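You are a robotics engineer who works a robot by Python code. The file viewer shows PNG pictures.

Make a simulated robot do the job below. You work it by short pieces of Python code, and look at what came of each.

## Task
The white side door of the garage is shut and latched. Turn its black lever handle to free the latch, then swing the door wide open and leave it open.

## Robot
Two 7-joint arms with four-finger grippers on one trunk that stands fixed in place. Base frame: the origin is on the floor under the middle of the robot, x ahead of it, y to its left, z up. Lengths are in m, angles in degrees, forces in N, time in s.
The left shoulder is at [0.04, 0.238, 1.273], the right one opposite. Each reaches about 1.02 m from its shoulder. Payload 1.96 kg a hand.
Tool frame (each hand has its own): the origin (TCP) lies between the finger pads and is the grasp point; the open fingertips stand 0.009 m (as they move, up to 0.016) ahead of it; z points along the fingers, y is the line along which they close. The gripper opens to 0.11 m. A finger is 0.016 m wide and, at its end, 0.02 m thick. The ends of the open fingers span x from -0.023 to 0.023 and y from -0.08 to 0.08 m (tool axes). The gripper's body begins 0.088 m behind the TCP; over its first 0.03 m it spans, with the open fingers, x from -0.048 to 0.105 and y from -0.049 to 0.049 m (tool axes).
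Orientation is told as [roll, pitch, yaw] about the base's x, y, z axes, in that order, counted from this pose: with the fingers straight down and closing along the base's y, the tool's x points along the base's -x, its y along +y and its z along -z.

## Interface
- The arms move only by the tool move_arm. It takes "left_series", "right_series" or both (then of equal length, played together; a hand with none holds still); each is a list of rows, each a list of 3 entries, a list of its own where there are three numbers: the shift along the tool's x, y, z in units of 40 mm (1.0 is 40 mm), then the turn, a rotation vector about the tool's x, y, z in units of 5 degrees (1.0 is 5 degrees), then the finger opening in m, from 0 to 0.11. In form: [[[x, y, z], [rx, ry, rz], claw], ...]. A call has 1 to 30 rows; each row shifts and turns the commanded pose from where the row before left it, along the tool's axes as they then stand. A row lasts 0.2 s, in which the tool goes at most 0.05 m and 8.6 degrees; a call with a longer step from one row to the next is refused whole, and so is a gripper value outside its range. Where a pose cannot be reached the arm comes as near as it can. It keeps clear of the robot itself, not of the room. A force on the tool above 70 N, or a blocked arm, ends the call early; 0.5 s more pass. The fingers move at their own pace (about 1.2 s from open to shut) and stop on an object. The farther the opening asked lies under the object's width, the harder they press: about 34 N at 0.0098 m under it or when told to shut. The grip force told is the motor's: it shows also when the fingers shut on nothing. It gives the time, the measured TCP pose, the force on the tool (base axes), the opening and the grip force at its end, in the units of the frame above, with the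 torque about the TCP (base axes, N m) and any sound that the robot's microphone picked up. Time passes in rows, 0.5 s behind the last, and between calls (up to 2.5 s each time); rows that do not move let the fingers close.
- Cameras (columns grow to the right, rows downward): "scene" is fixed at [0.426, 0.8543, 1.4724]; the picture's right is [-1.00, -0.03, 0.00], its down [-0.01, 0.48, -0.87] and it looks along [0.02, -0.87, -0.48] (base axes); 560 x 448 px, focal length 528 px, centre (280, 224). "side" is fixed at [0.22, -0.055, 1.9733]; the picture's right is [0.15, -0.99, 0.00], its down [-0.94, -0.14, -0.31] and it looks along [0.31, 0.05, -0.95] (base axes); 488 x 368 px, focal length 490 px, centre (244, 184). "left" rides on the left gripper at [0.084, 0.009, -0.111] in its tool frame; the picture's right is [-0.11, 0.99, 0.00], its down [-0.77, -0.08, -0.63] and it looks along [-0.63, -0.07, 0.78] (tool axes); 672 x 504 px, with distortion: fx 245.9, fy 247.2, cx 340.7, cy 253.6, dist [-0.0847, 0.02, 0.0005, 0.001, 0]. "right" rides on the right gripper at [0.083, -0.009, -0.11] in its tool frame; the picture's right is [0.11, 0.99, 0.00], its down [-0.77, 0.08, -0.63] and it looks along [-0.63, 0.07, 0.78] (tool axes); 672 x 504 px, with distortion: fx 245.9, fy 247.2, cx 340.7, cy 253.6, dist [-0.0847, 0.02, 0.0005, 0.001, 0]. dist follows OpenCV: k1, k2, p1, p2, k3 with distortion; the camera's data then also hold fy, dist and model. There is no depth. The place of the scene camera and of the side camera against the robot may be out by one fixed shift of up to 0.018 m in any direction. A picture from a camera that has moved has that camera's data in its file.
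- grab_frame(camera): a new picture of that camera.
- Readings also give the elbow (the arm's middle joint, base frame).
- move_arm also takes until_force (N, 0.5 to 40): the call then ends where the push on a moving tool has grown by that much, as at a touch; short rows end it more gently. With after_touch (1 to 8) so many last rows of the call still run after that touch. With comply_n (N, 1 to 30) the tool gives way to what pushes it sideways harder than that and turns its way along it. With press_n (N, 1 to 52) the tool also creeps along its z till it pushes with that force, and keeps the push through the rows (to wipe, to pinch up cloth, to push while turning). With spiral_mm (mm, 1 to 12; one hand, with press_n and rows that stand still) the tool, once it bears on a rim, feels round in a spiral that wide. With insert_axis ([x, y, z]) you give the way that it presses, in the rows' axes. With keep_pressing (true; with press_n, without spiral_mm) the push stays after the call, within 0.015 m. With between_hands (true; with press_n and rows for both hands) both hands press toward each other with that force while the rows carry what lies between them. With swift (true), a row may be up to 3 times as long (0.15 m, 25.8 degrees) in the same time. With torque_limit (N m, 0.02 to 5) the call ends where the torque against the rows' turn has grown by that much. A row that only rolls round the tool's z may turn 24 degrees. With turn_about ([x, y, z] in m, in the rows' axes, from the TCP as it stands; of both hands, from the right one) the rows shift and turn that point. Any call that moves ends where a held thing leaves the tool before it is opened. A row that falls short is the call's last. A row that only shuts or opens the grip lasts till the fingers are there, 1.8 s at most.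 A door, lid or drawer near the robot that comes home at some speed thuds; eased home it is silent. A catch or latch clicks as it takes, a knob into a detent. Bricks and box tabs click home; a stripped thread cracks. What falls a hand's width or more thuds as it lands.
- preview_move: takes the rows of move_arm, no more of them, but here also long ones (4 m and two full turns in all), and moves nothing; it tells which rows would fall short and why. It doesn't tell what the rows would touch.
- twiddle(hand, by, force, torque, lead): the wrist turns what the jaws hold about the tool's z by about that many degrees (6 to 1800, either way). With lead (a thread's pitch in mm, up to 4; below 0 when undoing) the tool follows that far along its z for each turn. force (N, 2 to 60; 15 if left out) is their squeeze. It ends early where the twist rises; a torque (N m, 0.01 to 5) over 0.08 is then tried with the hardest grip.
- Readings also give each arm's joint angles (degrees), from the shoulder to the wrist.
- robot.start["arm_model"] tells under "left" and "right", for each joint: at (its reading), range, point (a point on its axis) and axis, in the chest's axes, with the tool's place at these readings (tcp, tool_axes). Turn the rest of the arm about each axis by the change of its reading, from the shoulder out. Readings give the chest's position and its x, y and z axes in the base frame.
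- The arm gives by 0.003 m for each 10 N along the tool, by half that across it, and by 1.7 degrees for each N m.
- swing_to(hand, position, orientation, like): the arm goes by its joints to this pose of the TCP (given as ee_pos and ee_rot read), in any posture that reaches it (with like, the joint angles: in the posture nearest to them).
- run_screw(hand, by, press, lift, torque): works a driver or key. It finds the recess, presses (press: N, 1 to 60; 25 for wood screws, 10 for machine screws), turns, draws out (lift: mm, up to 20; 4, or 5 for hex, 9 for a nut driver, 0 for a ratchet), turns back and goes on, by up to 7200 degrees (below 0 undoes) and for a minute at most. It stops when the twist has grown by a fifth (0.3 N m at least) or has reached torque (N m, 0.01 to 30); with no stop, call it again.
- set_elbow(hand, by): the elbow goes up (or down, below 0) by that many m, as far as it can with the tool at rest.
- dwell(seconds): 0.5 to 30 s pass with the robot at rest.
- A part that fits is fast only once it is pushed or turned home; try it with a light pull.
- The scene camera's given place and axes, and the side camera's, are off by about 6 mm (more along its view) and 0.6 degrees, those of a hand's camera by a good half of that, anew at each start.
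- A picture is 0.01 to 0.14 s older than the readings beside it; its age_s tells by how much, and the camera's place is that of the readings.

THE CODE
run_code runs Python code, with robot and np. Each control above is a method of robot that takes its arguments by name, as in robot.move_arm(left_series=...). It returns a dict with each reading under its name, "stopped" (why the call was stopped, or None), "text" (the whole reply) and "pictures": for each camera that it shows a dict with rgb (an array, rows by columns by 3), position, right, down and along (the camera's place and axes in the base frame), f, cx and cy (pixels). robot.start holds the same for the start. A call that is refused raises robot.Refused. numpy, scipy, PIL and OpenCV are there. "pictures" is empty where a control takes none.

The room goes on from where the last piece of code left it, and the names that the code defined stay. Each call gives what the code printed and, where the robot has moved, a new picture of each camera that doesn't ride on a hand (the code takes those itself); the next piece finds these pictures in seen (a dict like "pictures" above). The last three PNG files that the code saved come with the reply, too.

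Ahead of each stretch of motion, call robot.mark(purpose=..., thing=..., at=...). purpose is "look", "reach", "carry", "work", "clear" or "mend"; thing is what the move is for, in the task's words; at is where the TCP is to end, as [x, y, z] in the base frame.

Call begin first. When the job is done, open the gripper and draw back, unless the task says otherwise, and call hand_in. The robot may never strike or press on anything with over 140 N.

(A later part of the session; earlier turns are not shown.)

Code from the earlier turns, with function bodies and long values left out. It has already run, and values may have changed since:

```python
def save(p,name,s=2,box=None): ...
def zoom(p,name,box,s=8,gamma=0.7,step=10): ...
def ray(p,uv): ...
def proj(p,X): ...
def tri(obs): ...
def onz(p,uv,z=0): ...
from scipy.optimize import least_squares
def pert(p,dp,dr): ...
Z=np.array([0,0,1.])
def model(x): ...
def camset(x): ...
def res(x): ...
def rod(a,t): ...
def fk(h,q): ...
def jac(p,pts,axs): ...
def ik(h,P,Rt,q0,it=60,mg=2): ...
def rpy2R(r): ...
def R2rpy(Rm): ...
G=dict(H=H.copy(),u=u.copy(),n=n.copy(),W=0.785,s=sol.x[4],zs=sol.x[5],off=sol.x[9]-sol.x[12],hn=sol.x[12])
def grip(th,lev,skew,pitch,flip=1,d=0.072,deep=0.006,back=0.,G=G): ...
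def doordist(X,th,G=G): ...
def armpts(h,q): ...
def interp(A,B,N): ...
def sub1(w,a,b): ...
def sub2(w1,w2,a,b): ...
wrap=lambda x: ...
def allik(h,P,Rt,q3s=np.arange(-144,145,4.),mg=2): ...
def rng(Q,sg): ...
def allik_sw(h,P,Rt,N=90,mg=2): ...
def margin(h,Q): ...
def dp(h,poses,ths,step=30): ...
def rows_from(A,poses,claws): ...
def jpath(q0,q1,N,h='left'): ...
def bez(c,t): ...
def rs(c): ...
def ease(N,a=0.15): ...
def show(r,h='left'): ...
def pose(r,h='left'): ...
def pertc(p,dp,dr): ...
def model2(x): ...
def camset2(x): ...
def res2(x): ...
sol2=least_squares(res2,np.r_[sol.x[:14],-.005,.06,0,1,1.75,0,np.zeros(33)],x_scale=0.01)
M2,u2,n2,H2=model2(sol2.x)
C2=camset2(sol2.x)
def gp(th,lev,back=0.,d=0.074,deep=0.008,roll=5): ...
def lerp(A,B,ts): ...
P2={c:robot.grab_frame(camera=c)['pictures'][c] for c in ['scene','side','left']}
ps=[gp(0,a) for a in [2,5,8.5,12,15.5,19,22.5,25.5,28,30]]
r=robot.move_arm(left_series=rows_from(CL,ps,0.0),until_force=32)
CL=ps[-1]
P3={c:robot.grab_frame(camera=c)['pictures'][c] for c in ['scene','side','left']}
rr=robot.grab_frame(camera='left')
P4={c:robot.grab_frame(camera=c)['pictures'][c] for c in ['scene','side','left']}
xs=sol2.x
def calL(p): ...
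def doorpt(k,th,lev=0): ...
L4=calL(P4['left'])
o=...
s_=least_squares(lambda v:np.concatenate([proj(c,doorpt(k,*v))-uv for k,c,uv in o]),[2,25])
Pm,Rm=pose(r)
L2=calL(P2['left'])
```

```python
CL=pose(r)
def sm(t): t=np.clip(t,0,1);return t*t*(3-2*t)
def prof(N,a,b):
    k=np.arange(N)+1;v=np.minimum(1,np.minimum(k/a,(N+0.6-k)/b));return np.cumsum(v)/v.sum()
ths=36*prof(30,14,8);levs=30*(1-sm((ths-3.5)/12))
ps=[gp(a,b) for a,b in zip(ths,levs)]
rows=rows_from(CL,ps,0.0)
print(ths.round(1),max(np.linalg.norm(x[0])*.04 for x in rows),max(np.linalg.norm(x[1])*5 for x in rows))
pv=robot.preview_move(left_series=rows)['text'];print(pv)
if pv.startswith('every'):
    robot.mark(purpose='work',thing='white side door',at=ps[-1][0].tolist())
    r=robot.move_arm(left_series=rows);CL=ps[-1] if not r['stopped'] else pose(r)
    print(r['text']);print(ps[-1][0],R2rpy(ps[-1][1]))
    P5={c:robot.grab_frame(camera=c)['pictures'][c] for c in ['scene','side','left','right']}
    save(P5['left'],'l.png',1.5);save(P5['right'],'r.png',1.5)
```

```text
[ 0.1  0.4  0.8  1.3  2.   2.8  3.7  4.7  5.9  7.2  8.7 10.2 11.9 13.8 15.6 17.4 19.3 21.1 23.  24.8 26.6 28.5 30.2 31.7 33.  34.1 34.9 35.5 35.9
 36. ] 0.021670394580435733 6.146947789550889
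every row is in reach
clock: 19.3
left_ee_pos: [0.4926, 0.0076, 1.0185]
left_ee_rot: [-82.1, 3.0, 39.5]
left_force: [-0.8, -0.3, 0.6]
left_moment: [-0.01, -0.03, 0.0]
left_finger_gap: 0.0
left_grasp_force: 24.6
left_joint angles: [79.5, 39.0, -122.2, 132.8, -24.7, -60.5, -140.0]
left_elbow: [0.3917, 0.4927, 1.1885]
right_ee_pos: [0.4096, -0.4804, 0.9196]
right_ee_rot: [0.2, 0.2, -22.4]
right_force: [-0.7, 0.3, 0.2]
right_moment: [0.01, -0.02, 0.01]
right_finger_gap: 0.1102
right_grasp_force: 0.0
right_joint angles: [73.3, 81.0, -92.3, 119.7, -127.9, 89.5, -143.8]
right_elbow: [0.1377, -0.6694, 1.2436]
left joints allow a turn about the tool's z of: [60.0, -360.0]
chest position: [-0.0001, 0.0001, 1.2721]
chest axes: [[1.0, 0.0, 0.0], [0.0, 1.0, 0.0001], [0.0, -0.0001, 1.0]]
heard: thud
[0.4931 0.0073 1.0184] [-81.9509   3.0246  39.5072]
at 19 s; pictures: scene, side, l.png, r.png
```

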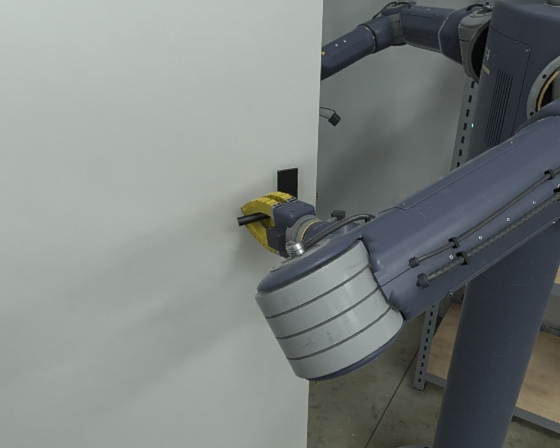

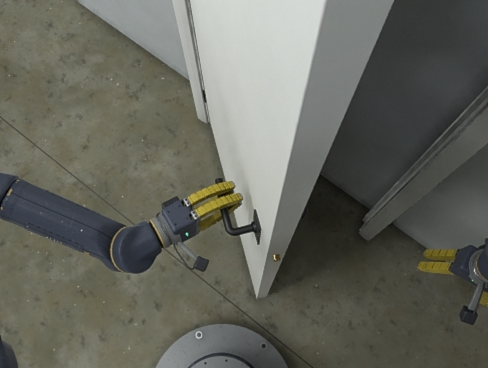

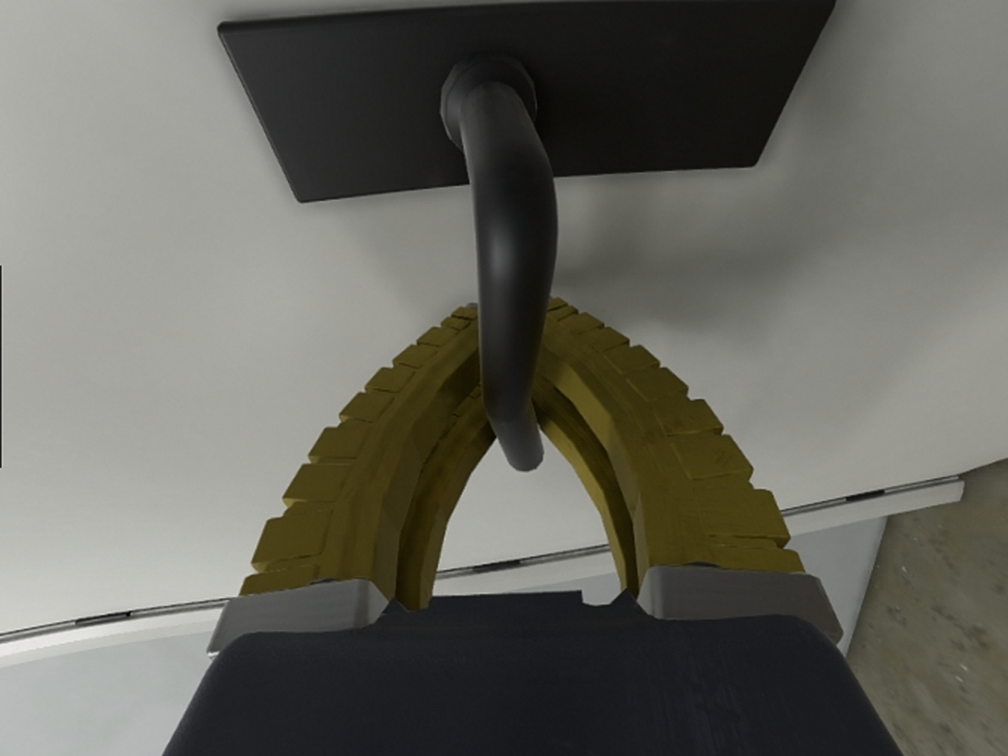

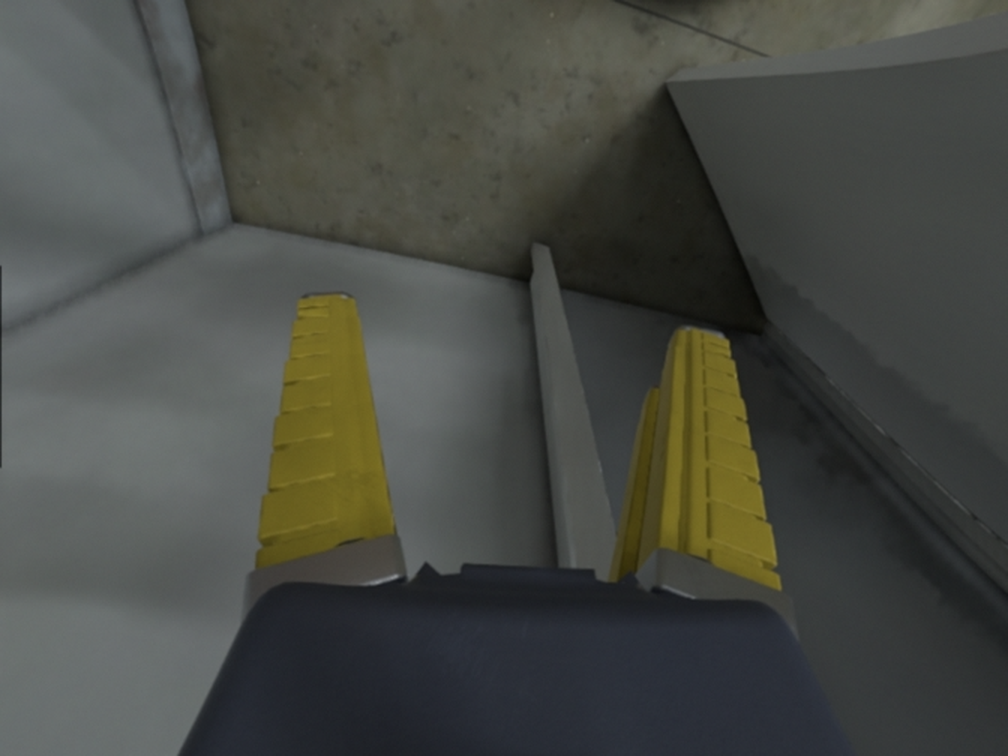

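```python
L5=calL(P5['left'])
o=[('TL',L5,(299/1.5,203/1.5)),('TR',L5,(218/1.5,25/1.5)),('BL',L5,(756/1.5,166/1.5))]
s_=least_squares(lambda v:np.concatenate([proj(c,doorpt(k,v[0])+v[1]*(rod(Z,-np.radians(v[0]))@u2))-uv for k,c,uv in o]),[37,0]);print(s_.x,s_.fun.round(1))
Pm,Rm=pose(r)
for k in ['kink','tip']: print(k,Rm.T@(doorpt(k,s_.x[0])-Pm))
def gq(th,ex):
    P,Rm=gp(th,0);piv=P+Rm@np.array([-0.015,0,-0.014]);Rx=rod(Z,np.radians(ex));return piv+Rx@(P-piv),Rx@Rm
qn=np.array(r['left_joint angles'])
for TH,EX in [(84,0),(85,8),(86,10),(87,10),(88,12)]:
    ths=36+(TH-36)*prof(30,7,11);ps=[gq(a,EX*sm((a-58)/(TH-58))) for a in ths]
    q=qn.copy()
    for p_ in ps: q,e=ik('left',*p_,q)
    Qs=allik_sw('left',*ps[-1]);Qs=Qs[(Qs[:,5]<0)&(Qs[:,2]<-50)&(Qs[:,2]>-125)]
    print(TH,EX,robot.preview_move(left_series=rows_from(CL,ps,0.0))['text'][:120],q.round(),doordist(armpts('left',q),TH+1).min().round(3),[(int(x[2]),float(doordist(armpts('left',x),TH+1).min().round(3))) for x in Qs[::3]])
```

```text
[37.3912 -0.0014] [-0.1 -0.7 -1.6  1.6 -0.9 -1.4]
kink [ 0.0085  0.0012 -0.0274]
tip [-0.0447  0.0035 -0.0068]
84 0 every row is in reach [  81.   56. -130.   38. -103. -156.   29.] 0.079 [(-70, 0.104), (-87, 0.102), (-104, 0.096), (-120, 0.087)]
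85 8 every row is in reach [  83.   59. -133.   41. -110. -141.   19.] 0.093 [(-50, 0.12), (-67, 0.122), (-85, 0.12), (-104, 0.113), (-121, 0.103)]
86 10 every row is in reach [  81.   58. -131.   37. -106. -146.   23.] 0.084 [(-52, 0.108), (-68, 0.109), (-85, 0.107), (-102, 0.101), (-119, 0.092)]
87 10 every row is in reach [  74.   55. -118.   27.  -99. -162.   41.] 0.067 [(-95, 0.076), (-110, 0.07)]
88 12 left hand would fall short: row 29 (row 29: joint 6 at its end (1 is at the shoulder); short by 0.003 m and 0.0 degrees; [  70.   55. -103.   25. -108. -162.   45.] 0.07 []
at 19 s; pictures: scene, side
```

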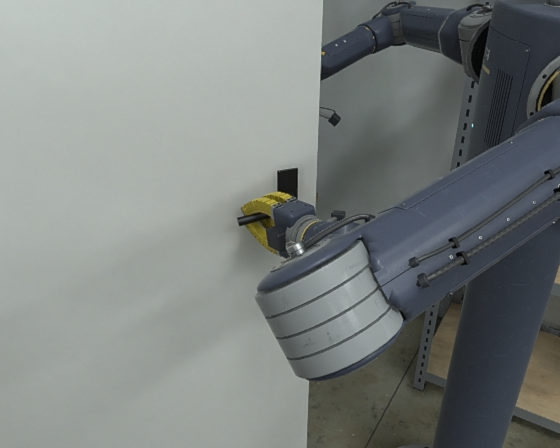

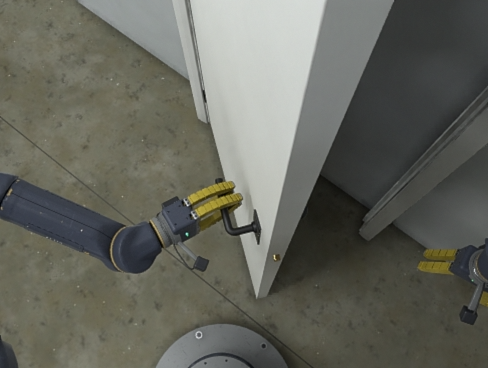

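```python
def retreat(A,thd,N=14,dn=0.16,du=0.14,yaw=45):
    Rd=rod(Z,-np.radians(thd));uu,nn=Rd@G['u'],Rd@G['n'];out=[]
    for t in prof(N,5,4):
        out.append((A[0]+dn*t*nn+du*t*uu,rod(Z,np.radians(yaw*t))@A[1]))
    return out
toolpts=np.array([[0.023,0.03,0.016],[0.023,-0.03,0.016],[0.105,0.02,-0.088],[0.105,-0.02,-0.088],[0.11,0,-0.13]])
for TH,EX in [(81,10),(82,10),(83,10)]:
    ths=36+(TH-36)*prof(15,4,5);ps=[gq(a,EX*sm((a-58)/(TH-58))) for a in ths];ps2=retreat(ps[-1],TH+1.5)
    q=qn.copy()
    for p_ in ps: q,e=ik('left',*p_,q)
    print(TH,EX,robot.preview_move(left_series=rows_from(CL,ps+ps2,0.0))['text'][:120])
    for p_ in ([ps[-1]]+ps2)[::2]:
        q,e=ik('left',*p_,q);print('  ',p_[0],q.round(),doordist(armpts('left',q),TH+1.5).min().round(3),doordist(p_[0]+toolpts@p_[1].T,TH+1.5).round(3))
```

```text
81 10 every row is in reach
   [0.5128 0.4993 1.0184] [  94.   66. -141.   64. -129. -112.   -2.] 0.16 [0.006 0.    0.062 0.057 0.095]
   [0.5086 0.5113 1.0184] [  95.   68. -141.   65. -129. -110.   -2.] 0.173 [0.015 0.009 0.065 0.061 0.1  ]
   [0.4989 0.5391 1.0184] [  96.   72. -142.   66. -130. -106.   -4.] 0.201 [0.036 0.031 0.076 0.071 0.113]
   [0.485  0.5788 1.0184] [  98.   78. -143.   67. -130. -100.   -6.] 0.235 [0.066 0.062 0.097 0.092 0.135]
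   [0.4711 0.6186 1.0184] [ 100.   83. -144.   68. -132.  -95.   -7.] 0.267 [0.096 0.094 0.12  0.115 0.157]
   [0.4572 0.6583 1.0184] [ 102.   88. -144.   68. -134.  -89.   -8.] 0.291 [0.127 0.126 0.142 0.138 0.179]
   [0.4464 0.6891 1.0184] [ 103.   92. -143.   69. -135.  -84.   -9.] 0.307 [0.152 0.152 0.159 0.155 0.194]
   [0.4426 0.7    1.0184] [ 104.   93. -142.   69. -136.  -82.   -9.] 0.312 [0.161 0.161 0.165 0.161 0.199]
82 10 every row is in reach
   [0.5175 0.5095 1.0184] [  92.   65. -140.   60. -126. -117.    1.] 0.145 [0.006 0.    0.062 0.057 0.095]
   [0.5136 0.5215 1.0184] [  93.   66. -140.   60. -126. -115.    0.] 0.158 [0.015 0.009 0.065 0.061 0.1  ]
   [0.5043 0.5495 1.0184] [  94.   70. -141.   61. -126. -111.   -1.] 0.187 [0.036 0.031 0.076 0.071 0.113]
   [0.4911 0.5895 1.0184] [  95.   75. -142.   62. -127. -106.   -3.] 0.224 [0.066 0.062 0.097 0.092 0.135]
   [0.4779 0.6295 1.0184] [  97.   80. -143.   63. -127. -100.   -5.] 0.254 [0.096 0.094 0.12  0.115 0.157]
   [0.4647 0.6694 1.0184] [  98.   85. -143.   63. -128.  -94.   -7.] 0.279 [0.127 0.126 0.142 0.138 0.179]
   [0.4545 0.7004 1.0184] [  99.   88. -143.   63. -129.  -90.   -8.] 0.297 [0.152 0.152 0.159 0.155 0.194]
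   [0.4508 0.7114 1.0184] [ 100.   89. -143.   64. -129.  -88.   -8.] 0.302 [0.161 0.161 0.165 0.161 0.199]
83 10 every row is in reach
   [0.5224 0.5196 1.0184] [  90.   63. -139.   55. -122. -122.    5.] 0.13 [0.006 0.    0.062 0.057 0.095]
   [0.5187 0.5317 1.0184] [  90.   65. -139.   56. -122. -121.    4.] 0.143 [0.015 0.009 0.065 0.061 0.1  ]
   [0.5099 0.5598 1.0184] [  91.   68. -140.   56. -123. -117.    2.] 0.171 [0.036 0.031 0.076 0.071 0.113]
   [0.4974 0.6    1.0184] [  92.   73. -141.   57. -123. -111.   -0.] 0.21 [0.066 0.062 0.097 0.092 0.135]
   [0.4849 0.6402 1.0184] [  93.   78. -142.   58. -123. -106.   -2.] 0.243 [0.096 0.094 0.12  0.115 0.157]
   [0.4724 0.6804 1.0184] [  94.   82. -142.   58. -123. -100.   -4.] 0.265 [0.127 0.126 0.142 0.138 0.179]
   [0.4627 0.7116 1.0184] [  95.   85. -142.   58. -123.  -96.   -6.] 0.281 [0.152 0.152 0.159 0.155 0.194]
   [0.4593 0.7226 1.0184] [  95.   86. -142.   58. -123.  -94.   -6.] 0.287 [0.161 0.161 0.165 0.161 0.199]
at 19 s; pictures: scene, side
```

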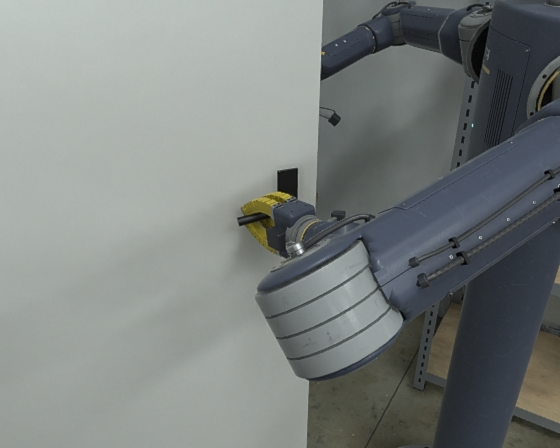

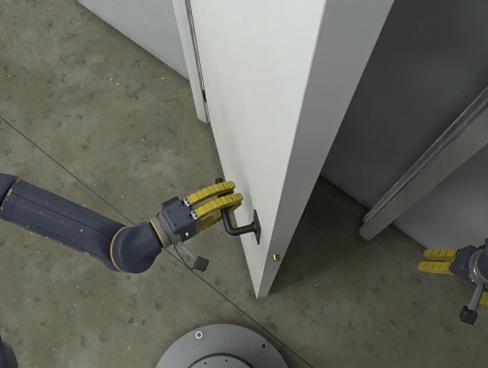

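```python
TH,EX=83,9
ths=36+(TH-36)*prof(30,7,11);ps=[gq(a,EX*sm((a-58)/(TH-58))) for a in ths]
rows=rows_from(CL,ps,0.0)
pv=robot.preview_move(left_series=rows)['text'];print(pv,max(np.linalg.norm(x[0])*.04 for x in rows))
if pv.startswith('every'):
    robot.mark(purpose='work',thing='white side door',at=ps[-1][0].tolist())
    r=robot.move_arm(left_series=rows);CL=ps[-1] if not r['stopped'] else pose(r)
    print(r['text']);print(ps[-1][0],R2rpy(ps[-1][1]))
    P6={c:robot.grab_frame(camera=c)['pictures'][c] for c in ['scene','side','left','right']}
    save(P6['left'],'l.png',1.5);save(P6['right'],'r.png',1.5)
```

```text
every row is in reach 0.024560251912474258
clock: 25.5
left_ee_pos: [0.5214, 0.5214, 1.017]
left_ee_rot: [-81.8, 2.7, 1.6]
left_force: [1.0, 0.4, -1.2]
left_moment: [-0.01, -0.03, 0.02]
left_finger_gap: 0.0
left_grasp_force: 24.3
left_joint angles: [82.2, 65.4, -122.8, 54.0, -130.2, -122.5, 9.3]
left_elbow: [0.2456, 0.6315, 1.2282]
right_ee_pos: [0.4096, -0.4802, 0.9197]
right_ee_rot: [0.1, 0.2, -22.4]
right_force: [-0.1, 0.3, 0.2]
right_moment: [0.02, 0.02, -0.01]
right_finger_gap: 0.1102
right_grasp_force: 0.1
right_joint angles: [73.3, 81.0, -92.3, 119.7, -127.9, 89.5, -143.8]
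right_elbow: [0.1377, -0.6694, 1.2436]
left joints allow a turn about the tool's z of: [190.0, -160.0]
chest position: [-0.0001, 0.0002, 1.2721]
chest axes: [[1.0, 0.0, 0.0], [0.0, 1.0, 0.0], [0.0, 0.0, 1.0]]
[0.5222 0.5199 1.0184] [-81.9509   3.0246   1.5072]
at 26 s; pictures: scene, side, l.png, r.png
```

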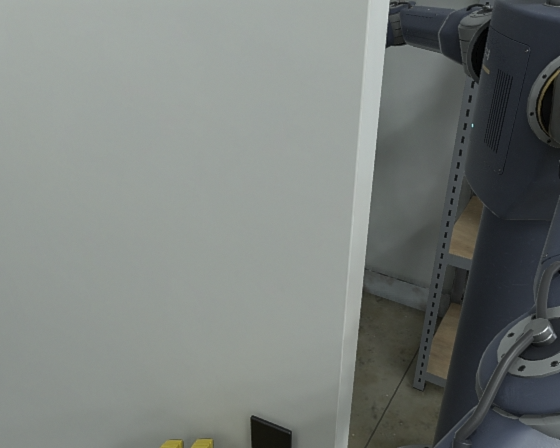

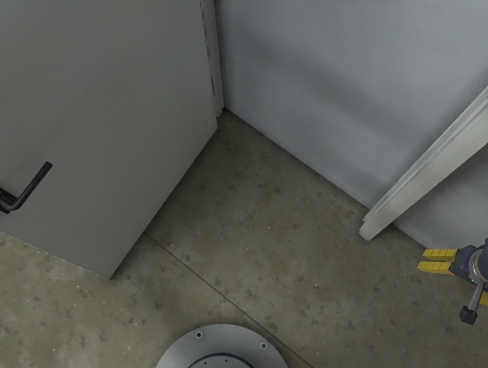

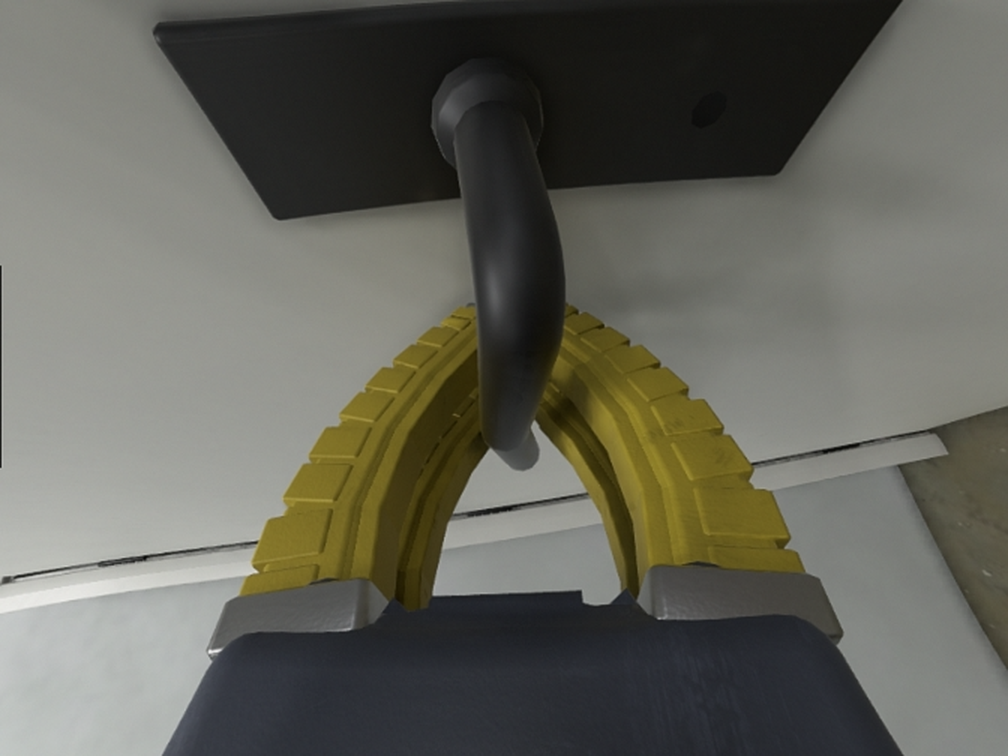

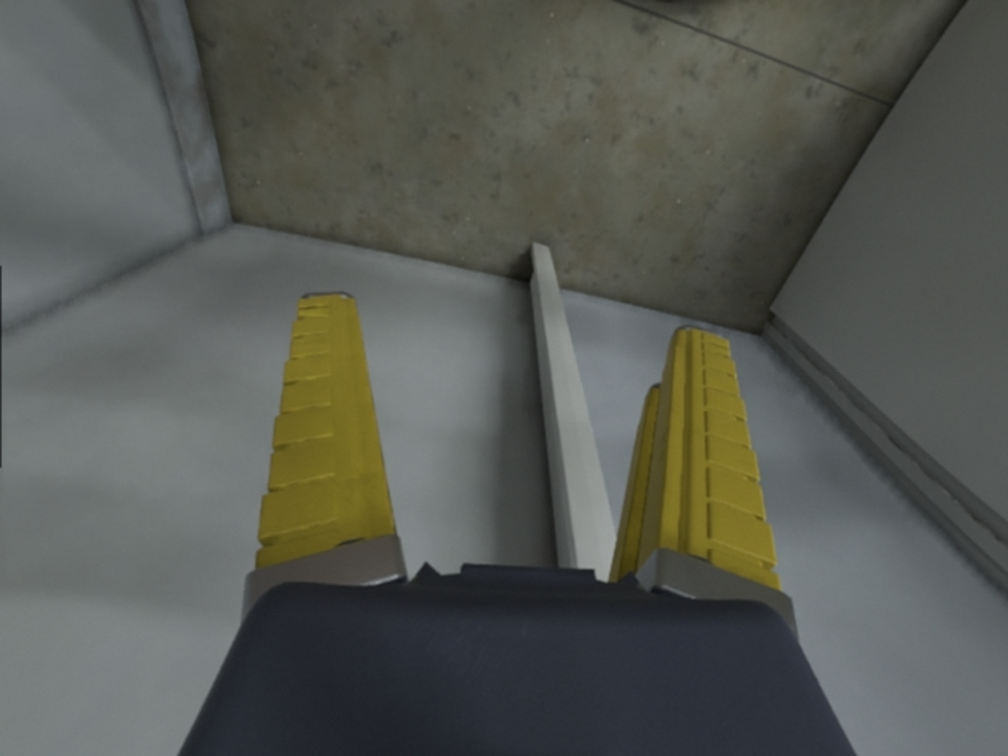

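```python
ps=[CL]+retreat(CL,84.5,N=14,dn=0.17,du=0.17,yaw=45)
rows=rows_from(CL,ps,[0.04]+[0.11]*14)
pv=robot.preview_move(left_series=rows)['text'];print(pv)
if pv.startswith('every'):
    robot.mark(purpose='clear',thing='black lever handle',at=ps[-1][0].tolist())
    r=robot.move_arm(left_series=rows);CL=ps[-1]
    print(r['text'])
    P7={c:robot.grab_frame(camera=c)['pictures'][c] for c in ['scene','side','left','right']}
    save(P7['left'],'l.png',1.5);save(P7['side'],'side.png',2)
```

```text
every row is in reach
clock: 29.8
left_ee_pos: [0.4357, 0.7444, 1.0166]
left_ee_rot: [-82.5, 3.0, 46.5]
left_force: [0.4, -0.2, 0.2]
left_moment: [0.0, 0.0, -0.01]
left_finger_gap: 0.1099
left_grasp_force: 0.0
left_joint angles: [72.1, 85.8, -120.9, 51.4, -119.5, -102.8, -1.6]
left_elbow: [0.0911, 0.6767, 1.238]
right_ee_pos: [0.4096, -0.4803, 0.9197]
right_ee_rot: [0.1, 0.2, -22.4]
right_force: [-0.5, 1.3, 0.9]
right_moment: [0.03, 0.02, 0.0]
right_finger_gap: 0.1102
right_grasp_force: 0.1
right_joint angles: [73.3, 81.0, -92.2, 119.7, -127.9, 89.5, -143.8]
right_elbow: [0.1377, -0.6694, 1.2436]
left joints allow a turn about the tool's z of: [170.0, -170.0]
chest position: [-0.0002, 0.0002, 1.2721]
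chest axes: [[1.0, 0.0, 0.0001], [0.0, 1.0, 0.0], [-0.0001, 0.0, 1.0]]
at 30 s; pictures: scene, side, l.png, side.png
```

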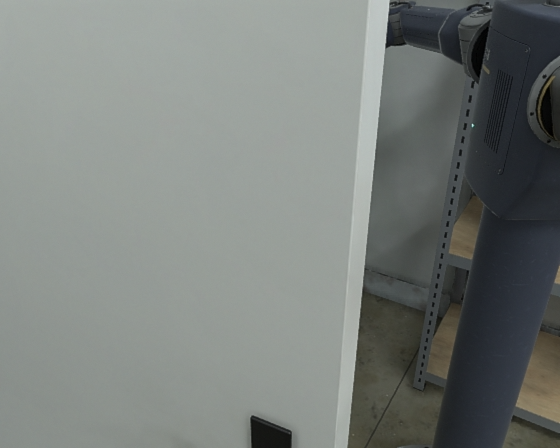

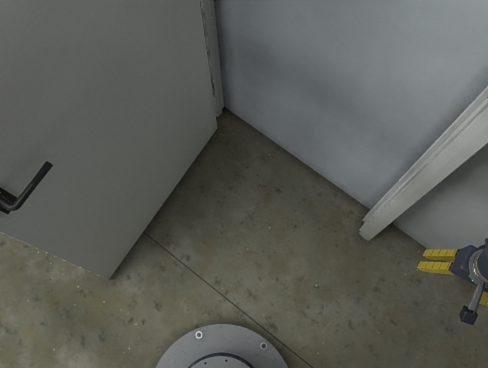

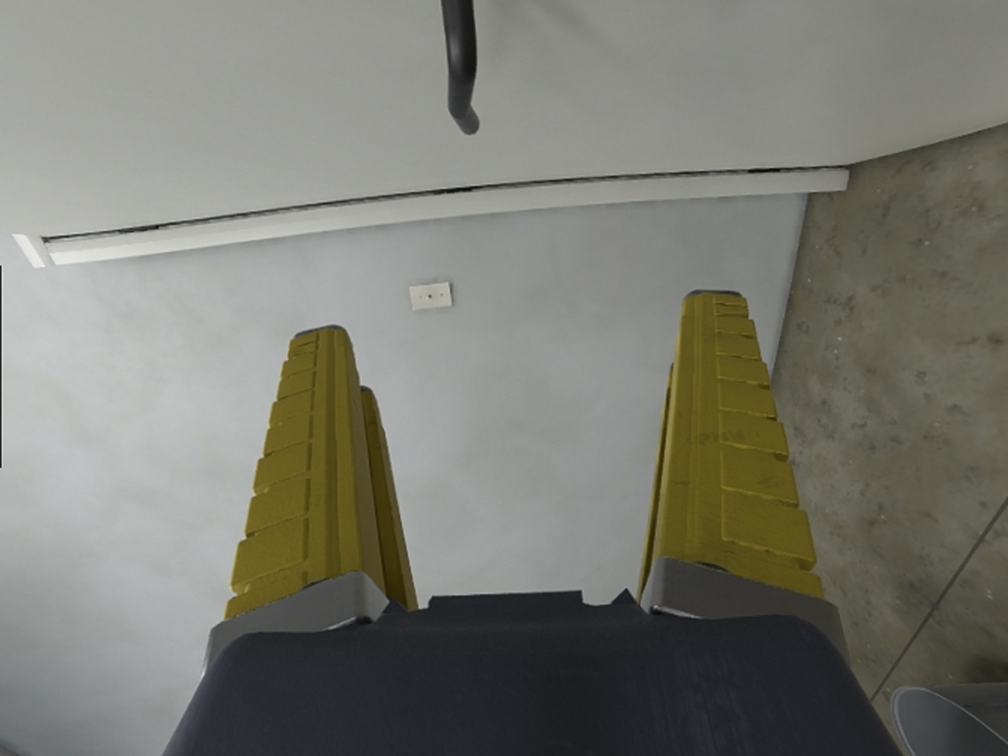

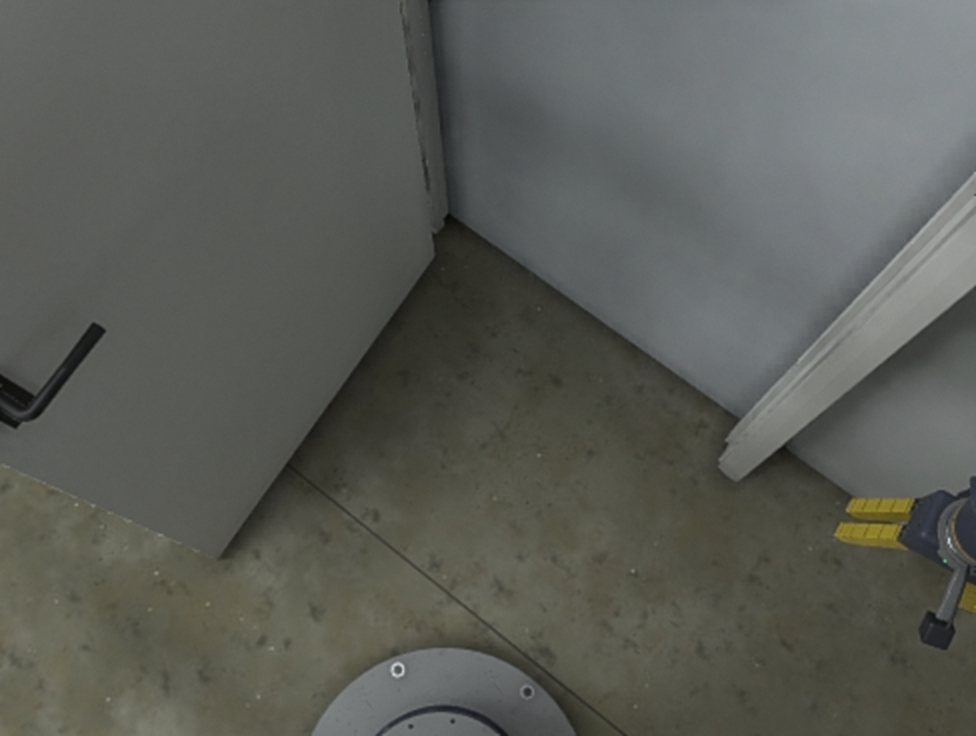

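```python
a=onz(C2['D'],(434/2,257/2),0.007);b=onz(C2['D'],(220/2,558/2),0.007);d=(b-a)/np.linalg.norm(b-a)
print('angle from bottom edge',np.degrees(np.arccos(d@u2)))
s_=least_squares(lambda v:np.r_[proj(C2['S'],doorpt('TL',v[0]))-(251,416),proj(C2['S'],doorpt('TR',v[0]))-(292,432)],[84]);print('from plate',s_.x)
print('hands to door',doordist(pose(r)[0],s_.x[0]),doordist(pose(r,'right')[0],s_.x[0]))
now=robot.grab_frame(camera='scene')['pictures']['scene']
for p in (P6['scene'],P7['scene'],now):
    g=np.asarray(p['rgb'],float)[148:153,360:390].mean((0,2));print('door edge col',360+np.diff(g).argmin())
```

```text
angle from bottom edge 84.6480433403852
from plate [84.6138]
hands to door [0.1986] [0.8858]
door edge col 375
door edge col 374
door edge col 374
at 30 s; pictures: none, as the robot has not moved
```

Request:
hand_in()

```text
Handed in.
```

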